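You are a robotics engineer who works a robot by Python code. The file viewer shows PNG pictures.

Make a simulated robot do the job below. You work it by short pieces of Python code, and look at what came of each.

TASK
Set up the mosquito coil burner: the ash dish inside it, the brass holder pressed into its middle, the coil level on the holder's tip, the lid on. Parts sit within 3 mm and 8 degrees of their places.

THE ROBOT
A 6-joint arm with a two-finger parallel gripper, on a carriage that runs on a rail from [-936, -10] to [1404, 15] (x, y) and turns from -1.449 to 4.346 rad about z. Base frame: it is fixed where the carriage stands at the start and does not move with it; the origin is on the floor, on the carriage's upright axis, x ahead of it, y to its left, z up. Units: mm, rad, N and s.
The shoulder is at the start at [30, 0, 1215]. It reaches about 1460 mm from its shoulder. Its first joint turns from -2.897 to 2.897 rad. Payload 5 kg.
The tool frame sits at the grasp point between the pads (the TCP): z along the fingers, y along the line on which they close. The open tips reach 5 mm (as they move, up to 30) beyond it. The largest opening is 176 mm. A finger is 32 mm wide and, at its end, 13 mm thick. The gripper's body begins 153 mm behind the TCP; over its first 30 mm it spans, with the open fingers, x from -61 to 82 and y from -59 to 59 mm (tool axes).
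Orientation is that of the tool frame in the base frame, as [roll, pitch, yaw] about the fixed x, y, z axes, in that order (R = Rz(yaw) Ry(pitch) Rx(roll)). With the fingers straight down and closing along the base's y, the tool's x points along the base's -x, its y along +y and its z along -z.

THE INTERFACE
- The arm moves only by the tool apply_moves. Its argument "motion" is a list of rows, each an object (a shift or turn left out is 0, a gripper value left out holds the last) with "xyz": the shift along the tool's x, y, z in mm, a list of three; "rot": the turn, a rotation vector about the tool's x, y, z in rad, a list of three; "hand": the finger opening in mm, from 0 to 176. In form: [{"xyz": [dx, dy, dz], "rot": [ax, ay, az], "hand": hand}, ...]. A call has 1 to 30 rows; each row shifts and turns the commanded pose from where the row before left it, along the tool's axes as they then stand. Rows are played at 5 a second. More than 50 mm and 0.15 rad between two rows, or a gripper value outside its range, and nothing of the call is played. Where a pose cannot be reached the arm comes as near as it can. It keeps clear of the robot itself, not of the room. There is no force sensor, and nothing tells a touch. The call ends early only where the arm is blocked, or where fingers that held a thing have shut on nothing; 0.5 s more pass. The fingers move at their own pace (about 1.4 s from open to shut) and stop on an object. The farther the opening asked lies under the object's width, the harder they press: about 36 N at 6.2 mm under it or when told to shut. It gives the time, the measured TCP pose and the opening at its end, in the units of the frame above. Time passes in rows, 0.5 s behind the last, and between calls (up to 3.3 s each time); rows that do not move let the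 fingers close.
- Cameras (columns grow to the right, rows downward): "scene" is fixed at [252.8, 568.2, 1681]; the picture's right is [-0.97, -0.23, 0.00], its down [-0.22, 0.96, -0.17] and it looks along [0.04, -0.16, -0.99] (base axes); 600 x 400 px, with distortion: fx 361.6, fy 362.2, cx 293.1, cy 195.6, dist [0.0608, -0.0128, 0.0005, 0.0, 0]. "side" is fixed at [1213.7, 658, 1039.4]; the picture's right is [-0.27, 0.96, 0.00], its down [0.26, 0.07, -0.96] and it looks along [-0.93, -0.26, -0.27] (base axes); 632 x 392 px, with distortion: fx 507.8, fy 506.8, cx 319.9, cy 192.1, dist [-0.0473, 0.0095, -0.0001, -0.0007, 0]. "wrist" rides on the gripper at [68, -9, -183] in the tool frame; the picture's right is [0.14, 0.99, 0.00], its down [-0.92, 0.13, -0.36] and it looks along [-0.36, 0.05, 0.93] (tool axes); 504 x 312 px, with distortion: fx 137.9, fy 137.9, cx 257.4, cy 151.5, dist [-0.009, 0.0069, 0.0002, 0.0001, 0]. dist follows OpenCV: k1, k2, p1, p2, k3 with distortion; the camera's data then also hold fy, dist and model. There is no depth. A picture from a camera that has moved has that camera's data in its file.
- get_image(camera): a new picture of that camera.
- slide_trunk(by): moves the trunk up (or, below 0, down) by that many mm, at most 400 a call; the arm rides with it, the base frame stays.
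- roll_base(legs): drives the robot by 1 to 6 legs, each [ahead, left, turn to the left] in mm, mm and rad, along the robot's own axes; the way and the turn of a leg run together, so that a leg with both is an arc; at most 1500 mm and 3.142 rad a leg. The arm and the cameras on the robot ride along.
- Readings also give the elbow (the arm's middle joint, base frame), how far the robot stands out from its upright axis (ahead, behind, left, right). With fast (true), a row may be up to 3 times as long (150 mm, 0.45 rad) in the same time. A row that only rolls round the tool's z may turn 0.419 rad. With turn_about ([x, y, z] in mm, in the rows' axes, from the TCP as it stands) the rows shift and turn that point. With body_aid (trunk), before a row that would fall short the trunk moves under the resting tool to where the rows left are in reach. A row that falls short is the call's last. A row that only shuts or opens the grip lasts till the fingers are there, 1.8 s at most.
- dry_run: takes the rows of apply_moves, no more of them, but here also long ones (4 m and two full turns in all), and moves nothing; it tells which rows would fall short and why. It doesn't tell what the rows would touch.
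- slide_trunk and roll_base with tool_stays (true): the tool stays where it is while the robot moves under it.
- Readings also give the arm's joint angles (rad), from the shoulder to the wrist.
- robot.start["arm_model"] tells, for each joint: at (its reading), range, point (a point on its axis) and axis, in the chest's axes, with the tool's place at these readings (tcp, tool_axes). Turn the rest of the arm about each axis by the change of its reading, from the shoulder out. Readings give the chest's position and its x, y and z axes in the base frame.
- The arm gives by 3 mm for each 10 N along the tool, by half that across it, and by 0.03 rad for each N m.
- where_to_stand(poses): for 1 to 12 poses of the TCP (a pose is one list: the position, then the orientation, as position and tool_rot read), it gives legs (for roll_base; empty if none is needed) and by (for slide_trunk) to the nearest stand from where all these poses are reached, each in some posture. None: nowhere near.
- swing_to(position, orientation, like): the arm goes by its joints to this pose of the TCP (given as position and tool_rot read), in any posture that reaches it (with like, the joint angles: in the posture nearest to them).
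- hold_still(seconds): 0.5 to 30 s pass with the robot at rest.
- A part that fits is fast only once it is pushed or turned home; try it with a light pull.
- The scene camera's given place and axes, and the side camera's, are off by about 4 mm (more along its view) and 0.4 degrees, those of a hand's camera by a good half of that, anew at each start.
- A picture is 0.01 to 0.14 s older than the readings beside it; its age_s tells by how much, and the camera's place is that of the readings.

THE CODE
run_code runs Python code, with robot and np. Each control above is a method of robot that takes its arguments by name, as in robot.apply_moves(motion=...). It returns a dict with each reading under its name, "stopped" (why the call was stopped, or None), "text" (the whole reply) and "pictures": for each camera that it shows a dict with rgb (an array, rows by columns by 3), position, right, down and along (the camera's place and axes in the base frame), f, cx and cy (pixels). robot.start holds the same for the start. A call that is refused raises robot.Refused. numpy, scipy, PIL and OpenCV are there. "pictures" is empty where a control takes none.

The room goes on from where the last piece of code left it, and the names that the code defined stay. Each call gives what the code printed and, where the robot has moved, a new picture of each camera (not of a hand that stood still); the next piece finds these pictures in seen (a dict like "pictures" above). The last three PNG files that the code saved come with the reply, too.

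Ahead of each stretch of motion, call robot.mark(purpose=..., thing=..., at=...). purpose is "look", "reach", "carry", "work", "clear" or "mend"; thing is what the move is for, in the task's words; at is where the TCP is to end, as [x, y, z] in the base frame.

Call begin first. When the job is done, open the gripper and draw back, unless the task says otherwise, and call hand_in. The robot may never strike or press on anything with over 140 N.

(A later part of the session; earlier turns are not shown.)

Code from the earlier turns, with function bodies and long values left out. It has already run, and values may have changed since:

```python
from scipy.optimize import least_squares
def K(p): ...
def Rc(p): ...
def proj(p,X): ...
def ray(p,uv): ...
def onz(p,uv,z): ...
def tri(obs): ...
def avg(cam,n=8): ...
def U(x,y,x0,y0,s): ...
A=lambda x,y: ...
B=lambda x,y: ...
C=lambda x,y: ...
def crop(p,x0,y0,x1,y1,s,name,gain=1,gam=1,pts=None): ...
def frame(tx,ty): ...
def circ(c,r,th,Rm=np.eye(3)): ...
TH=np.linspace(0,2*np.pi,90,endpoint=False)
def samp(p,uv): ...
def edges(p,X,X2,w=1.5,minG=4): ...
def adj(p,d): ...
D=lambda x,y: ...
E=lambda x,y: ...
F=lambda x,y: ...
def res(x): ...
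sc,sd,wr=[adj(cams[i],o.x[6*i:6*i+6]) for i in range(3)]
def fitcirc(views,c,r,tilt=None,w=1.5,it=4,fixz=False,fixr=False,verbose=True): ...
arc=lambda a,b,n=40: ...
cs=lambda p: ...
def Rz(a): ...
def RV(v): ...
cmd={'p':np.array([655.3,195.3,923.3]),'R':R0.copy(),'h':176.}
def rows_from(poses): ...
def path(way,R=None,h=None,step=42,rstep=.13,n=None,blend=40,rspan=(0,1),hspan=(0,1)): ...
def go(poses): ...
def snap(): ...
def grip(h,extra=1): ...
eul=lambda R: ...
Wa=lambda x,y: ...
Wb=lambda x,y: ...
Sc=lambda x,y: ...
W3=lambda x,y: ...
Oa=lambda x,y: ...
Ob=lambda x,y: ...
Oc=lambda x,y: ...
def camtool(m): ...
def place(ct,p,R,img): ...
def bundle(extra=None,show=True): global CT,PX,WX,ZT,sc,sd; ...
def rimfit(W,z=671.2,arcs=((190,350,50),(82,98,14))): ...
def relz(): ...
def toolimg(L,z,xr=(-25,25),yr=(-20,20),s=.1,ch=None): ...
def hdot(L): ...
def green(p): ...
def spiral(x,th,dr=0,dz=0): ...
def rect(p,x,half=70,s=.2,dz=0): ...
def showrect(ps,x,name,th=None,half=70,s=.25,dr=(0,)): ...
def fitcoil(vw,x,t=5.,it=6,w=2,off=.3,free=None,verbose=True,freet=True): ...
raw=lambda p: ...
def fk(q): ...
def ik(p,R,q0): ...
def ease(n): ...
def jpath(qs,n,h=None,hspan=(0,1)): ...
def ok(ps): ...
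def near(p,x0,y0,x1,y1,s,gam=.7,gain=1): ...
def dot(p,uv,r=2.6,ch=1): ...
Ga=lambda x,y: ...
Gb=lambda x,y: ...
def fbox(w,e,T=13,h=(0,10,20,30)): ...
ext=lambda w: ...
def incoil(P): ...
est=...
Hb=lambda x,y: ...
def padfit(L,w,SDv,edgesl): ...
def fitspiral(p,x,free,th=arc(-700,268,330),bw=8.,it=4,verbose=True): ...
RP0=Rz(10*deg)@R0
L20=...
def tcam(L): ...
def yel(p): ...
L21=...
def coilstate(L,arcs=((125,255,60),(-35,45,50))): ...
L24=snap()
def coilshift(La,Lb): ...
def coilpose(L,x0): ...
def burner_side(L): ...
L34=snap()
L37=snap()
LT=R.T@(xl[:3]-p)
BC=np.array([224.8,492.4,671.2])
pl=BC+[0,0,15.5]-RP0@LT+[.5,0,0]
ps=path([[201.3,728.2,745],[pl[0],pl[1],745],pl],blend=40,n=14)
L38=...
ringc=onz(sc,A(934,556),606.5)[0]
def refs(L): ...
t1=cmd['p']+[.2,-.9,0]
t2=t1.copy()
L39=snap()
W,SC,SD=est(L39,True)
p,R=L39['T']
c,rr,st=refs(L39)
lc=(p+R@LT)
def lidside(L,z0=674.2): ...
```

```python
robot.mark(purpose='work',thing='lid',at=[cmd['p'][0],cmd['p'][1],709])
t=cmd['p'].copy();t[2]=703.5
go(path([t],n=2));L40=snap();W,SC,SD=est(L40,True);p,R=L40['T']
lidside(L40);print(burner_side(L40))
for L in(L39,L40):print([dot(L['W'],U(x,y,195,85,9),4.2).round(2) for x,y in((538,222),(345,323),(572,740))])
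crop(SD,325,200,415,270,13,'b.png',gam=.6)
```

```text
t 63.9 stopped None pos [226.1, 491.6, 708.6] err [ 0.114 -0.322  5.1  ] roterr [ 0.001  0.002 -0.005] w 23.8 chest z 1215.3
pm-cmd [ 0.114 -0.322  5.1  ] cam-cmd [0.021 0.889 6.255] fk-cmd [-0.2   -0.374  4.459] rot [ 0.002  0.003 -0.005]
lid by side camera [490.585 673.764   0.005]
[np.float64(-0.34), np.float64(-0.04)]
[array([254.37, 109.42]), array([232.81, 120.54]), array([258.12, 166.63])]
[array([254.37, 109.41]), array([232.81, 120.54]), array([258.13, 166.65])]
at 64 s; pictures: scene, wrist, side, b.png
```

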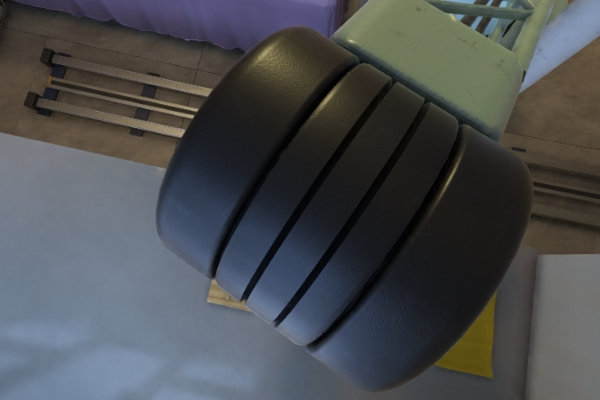

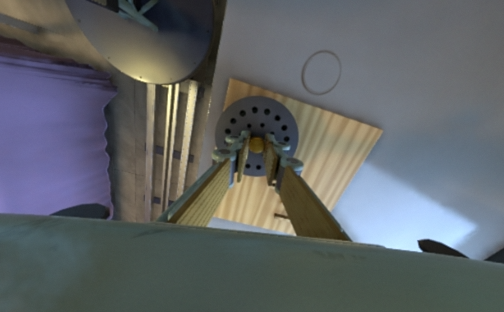

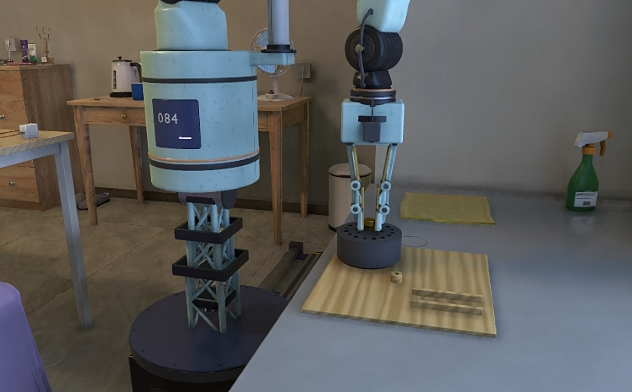

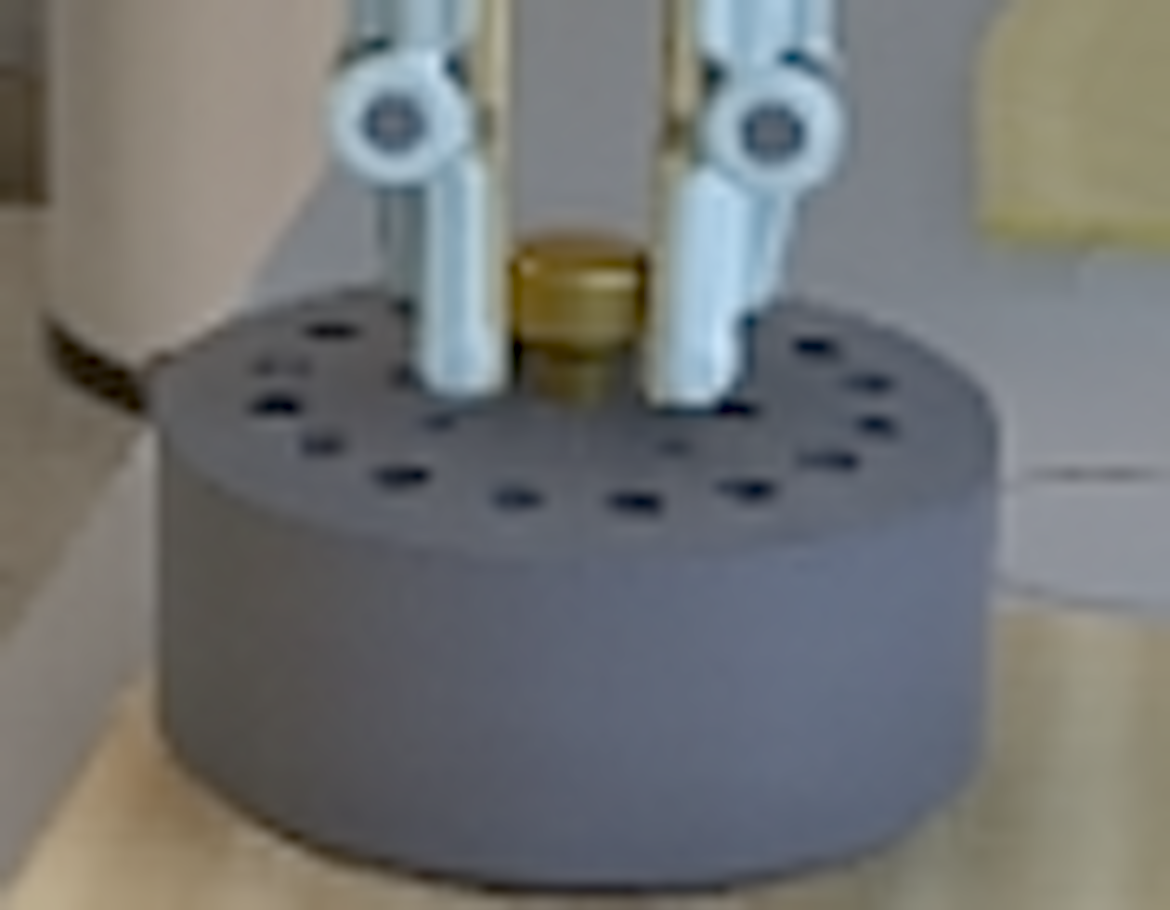

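```python
t=cmd['p'].copy();t[2]=708
c0=dict(cmd);pre=[(t,RP0,None),(t,RP0,44)]
cmd['p']=t;cmd['h']=44
ps=path([[t[0],t[1],752],[320,470,760],[420,430,810]],h=90,blend=15,n=11,hspan=(0,.6));cmd.update(c0)
ps=pre+ps
for P,Q,h in ps:print(P,h)
if ok(ps):
    robot.mark(purpose='clear',thing='lid',at=[420,430,810])
    go(ps);L41=snap();W,SC,SD=est(L41)
    lidside(L41);print(burner_side(L41))
    xa=fitcirc([(SC,TH)],[224.5,492.5,674],68,fixz=True);xb0=fitcirc([(sc,TH)],[224.5,492.5,671.2],68,fixz=True)
    xt=fitcirc([(SC,TH),(SD,arc(100,165)),(SD,arc(215,270)),(W,arc(90,230))],[224.5,492.5,674],68,tilt=[0,0])
    crop(SC,195,180,375,360,6,'a.png',gam=.8);crop(SD,325,200,415,270,13,'b.png',gam=.6)
```

```text
[225.986 491.922 708.   ] None
[225.986 491.922 708.   ] 44
[225.986 491.922 716.222] 44
[225.986 491.922 734.977] 52.13882321649093
[241.433 488.32  753.314] 60.528013679110856
[269.547 481.764 755.707] 69.26744561603495
[297.661 475.209 758.099] 78.00687755295905
[325.088 467.757 763.062] 90
[349.711 458.116 774.856] 90
[374.106 448.358 787.053] 90
[397.477 439.009 798.738] 90
[413.174 432.73  806.587] 90
[420. 430. 810.] 90
every row is in reach 29.0 0.0
t 67.4 stopped None pos [420.3, 429.3, 809.1] err [ 0.3 -0.7 -0.9] roterr [-0.001 -0.    -0.003] w 89.8 chest z 1215.0
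pm-cmd [ 0.3 -0.7 -0.9] cam-cmd [ 0.681 -0.34  -0.331] fk-cmd [ 0.03  -1.034 -1.566] rot [ 0.     0.    -0.002]
lid by side camera [490.631 673.76    0.005]
[np.float64(-0.36), np.float64(-0.05)]
[225.078 492.712 674.     67.993   0.      0.   ] rms 0.12 [90]
[224.273 493.259 671.2    67.242   0.      0.   ] rms 0.36 [76]
[224.918 492.721 674.344  68.036  -0.009  -0.013] rms 0.21 [90, 40, 38, 20]
at 67 s; pictures: scene, wrist, side, a.png, b.png
```

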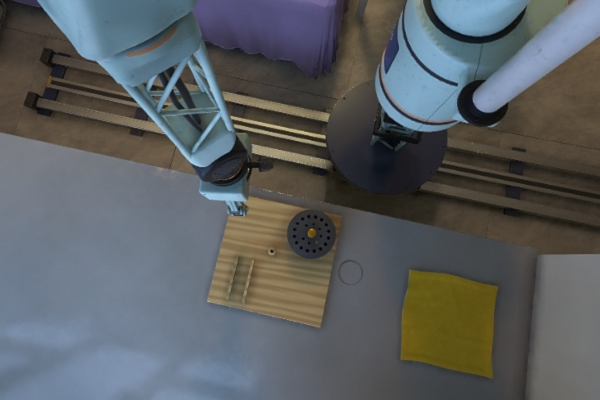

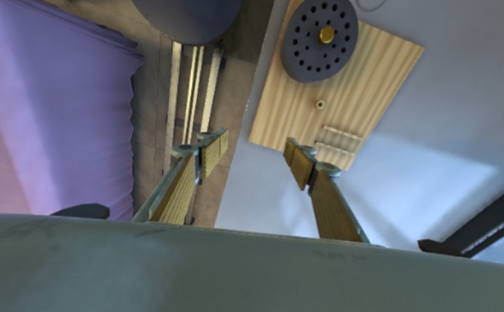

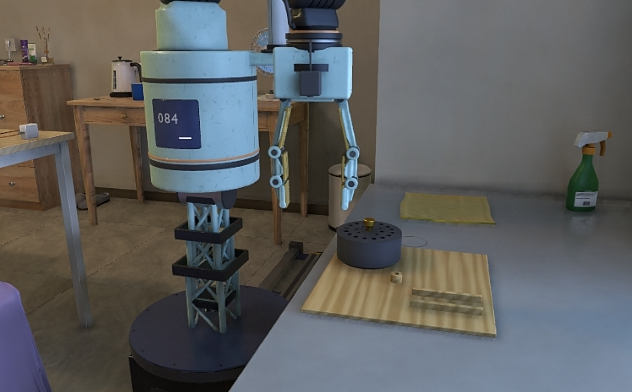

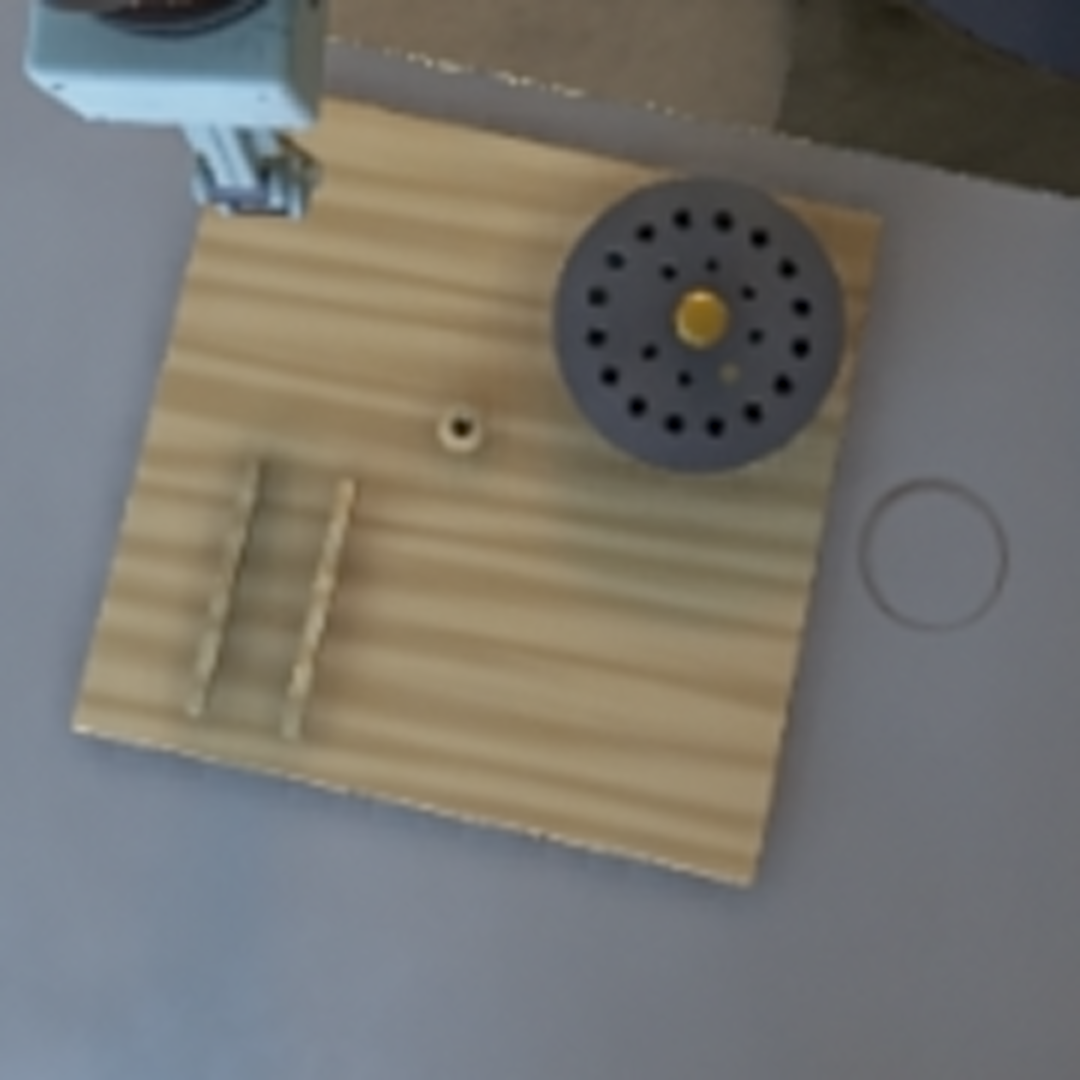

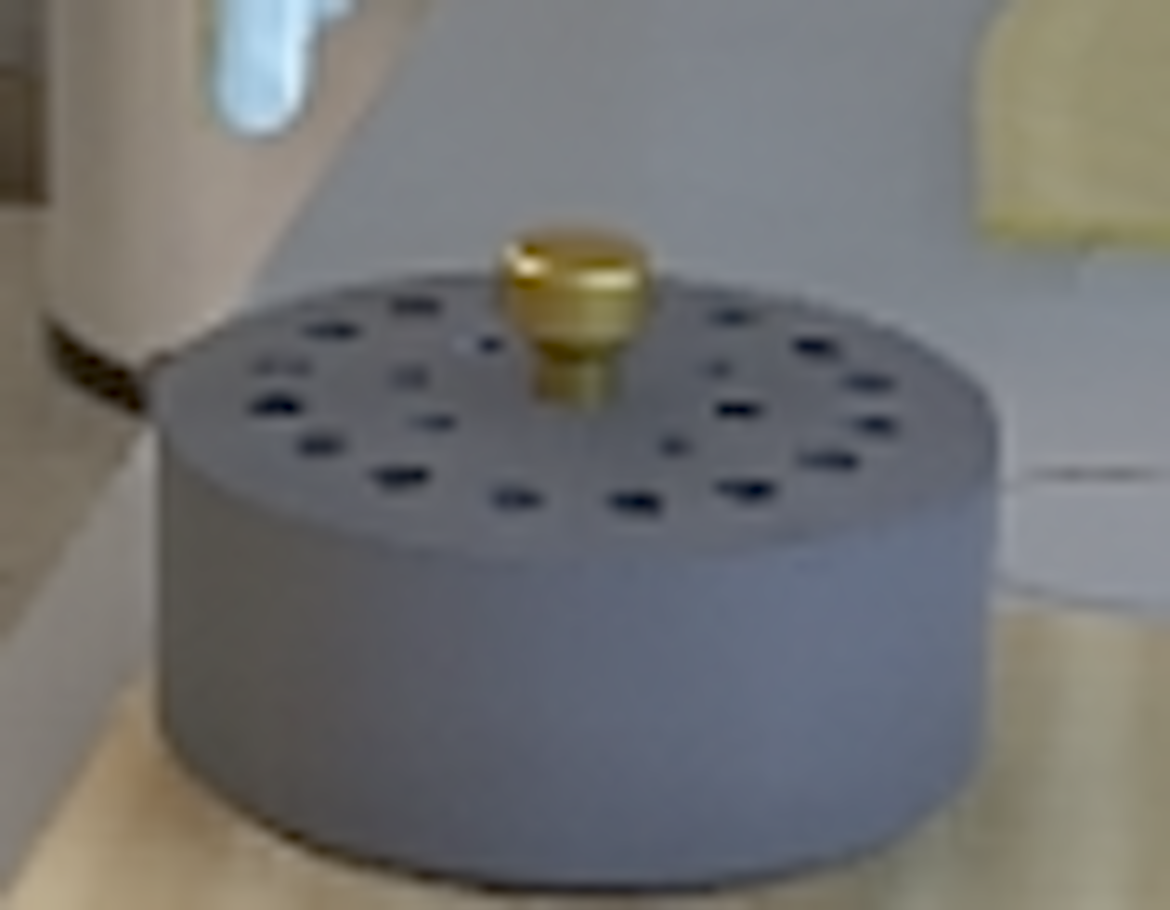

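Request:
hand_in()

```text
Handed in.
```

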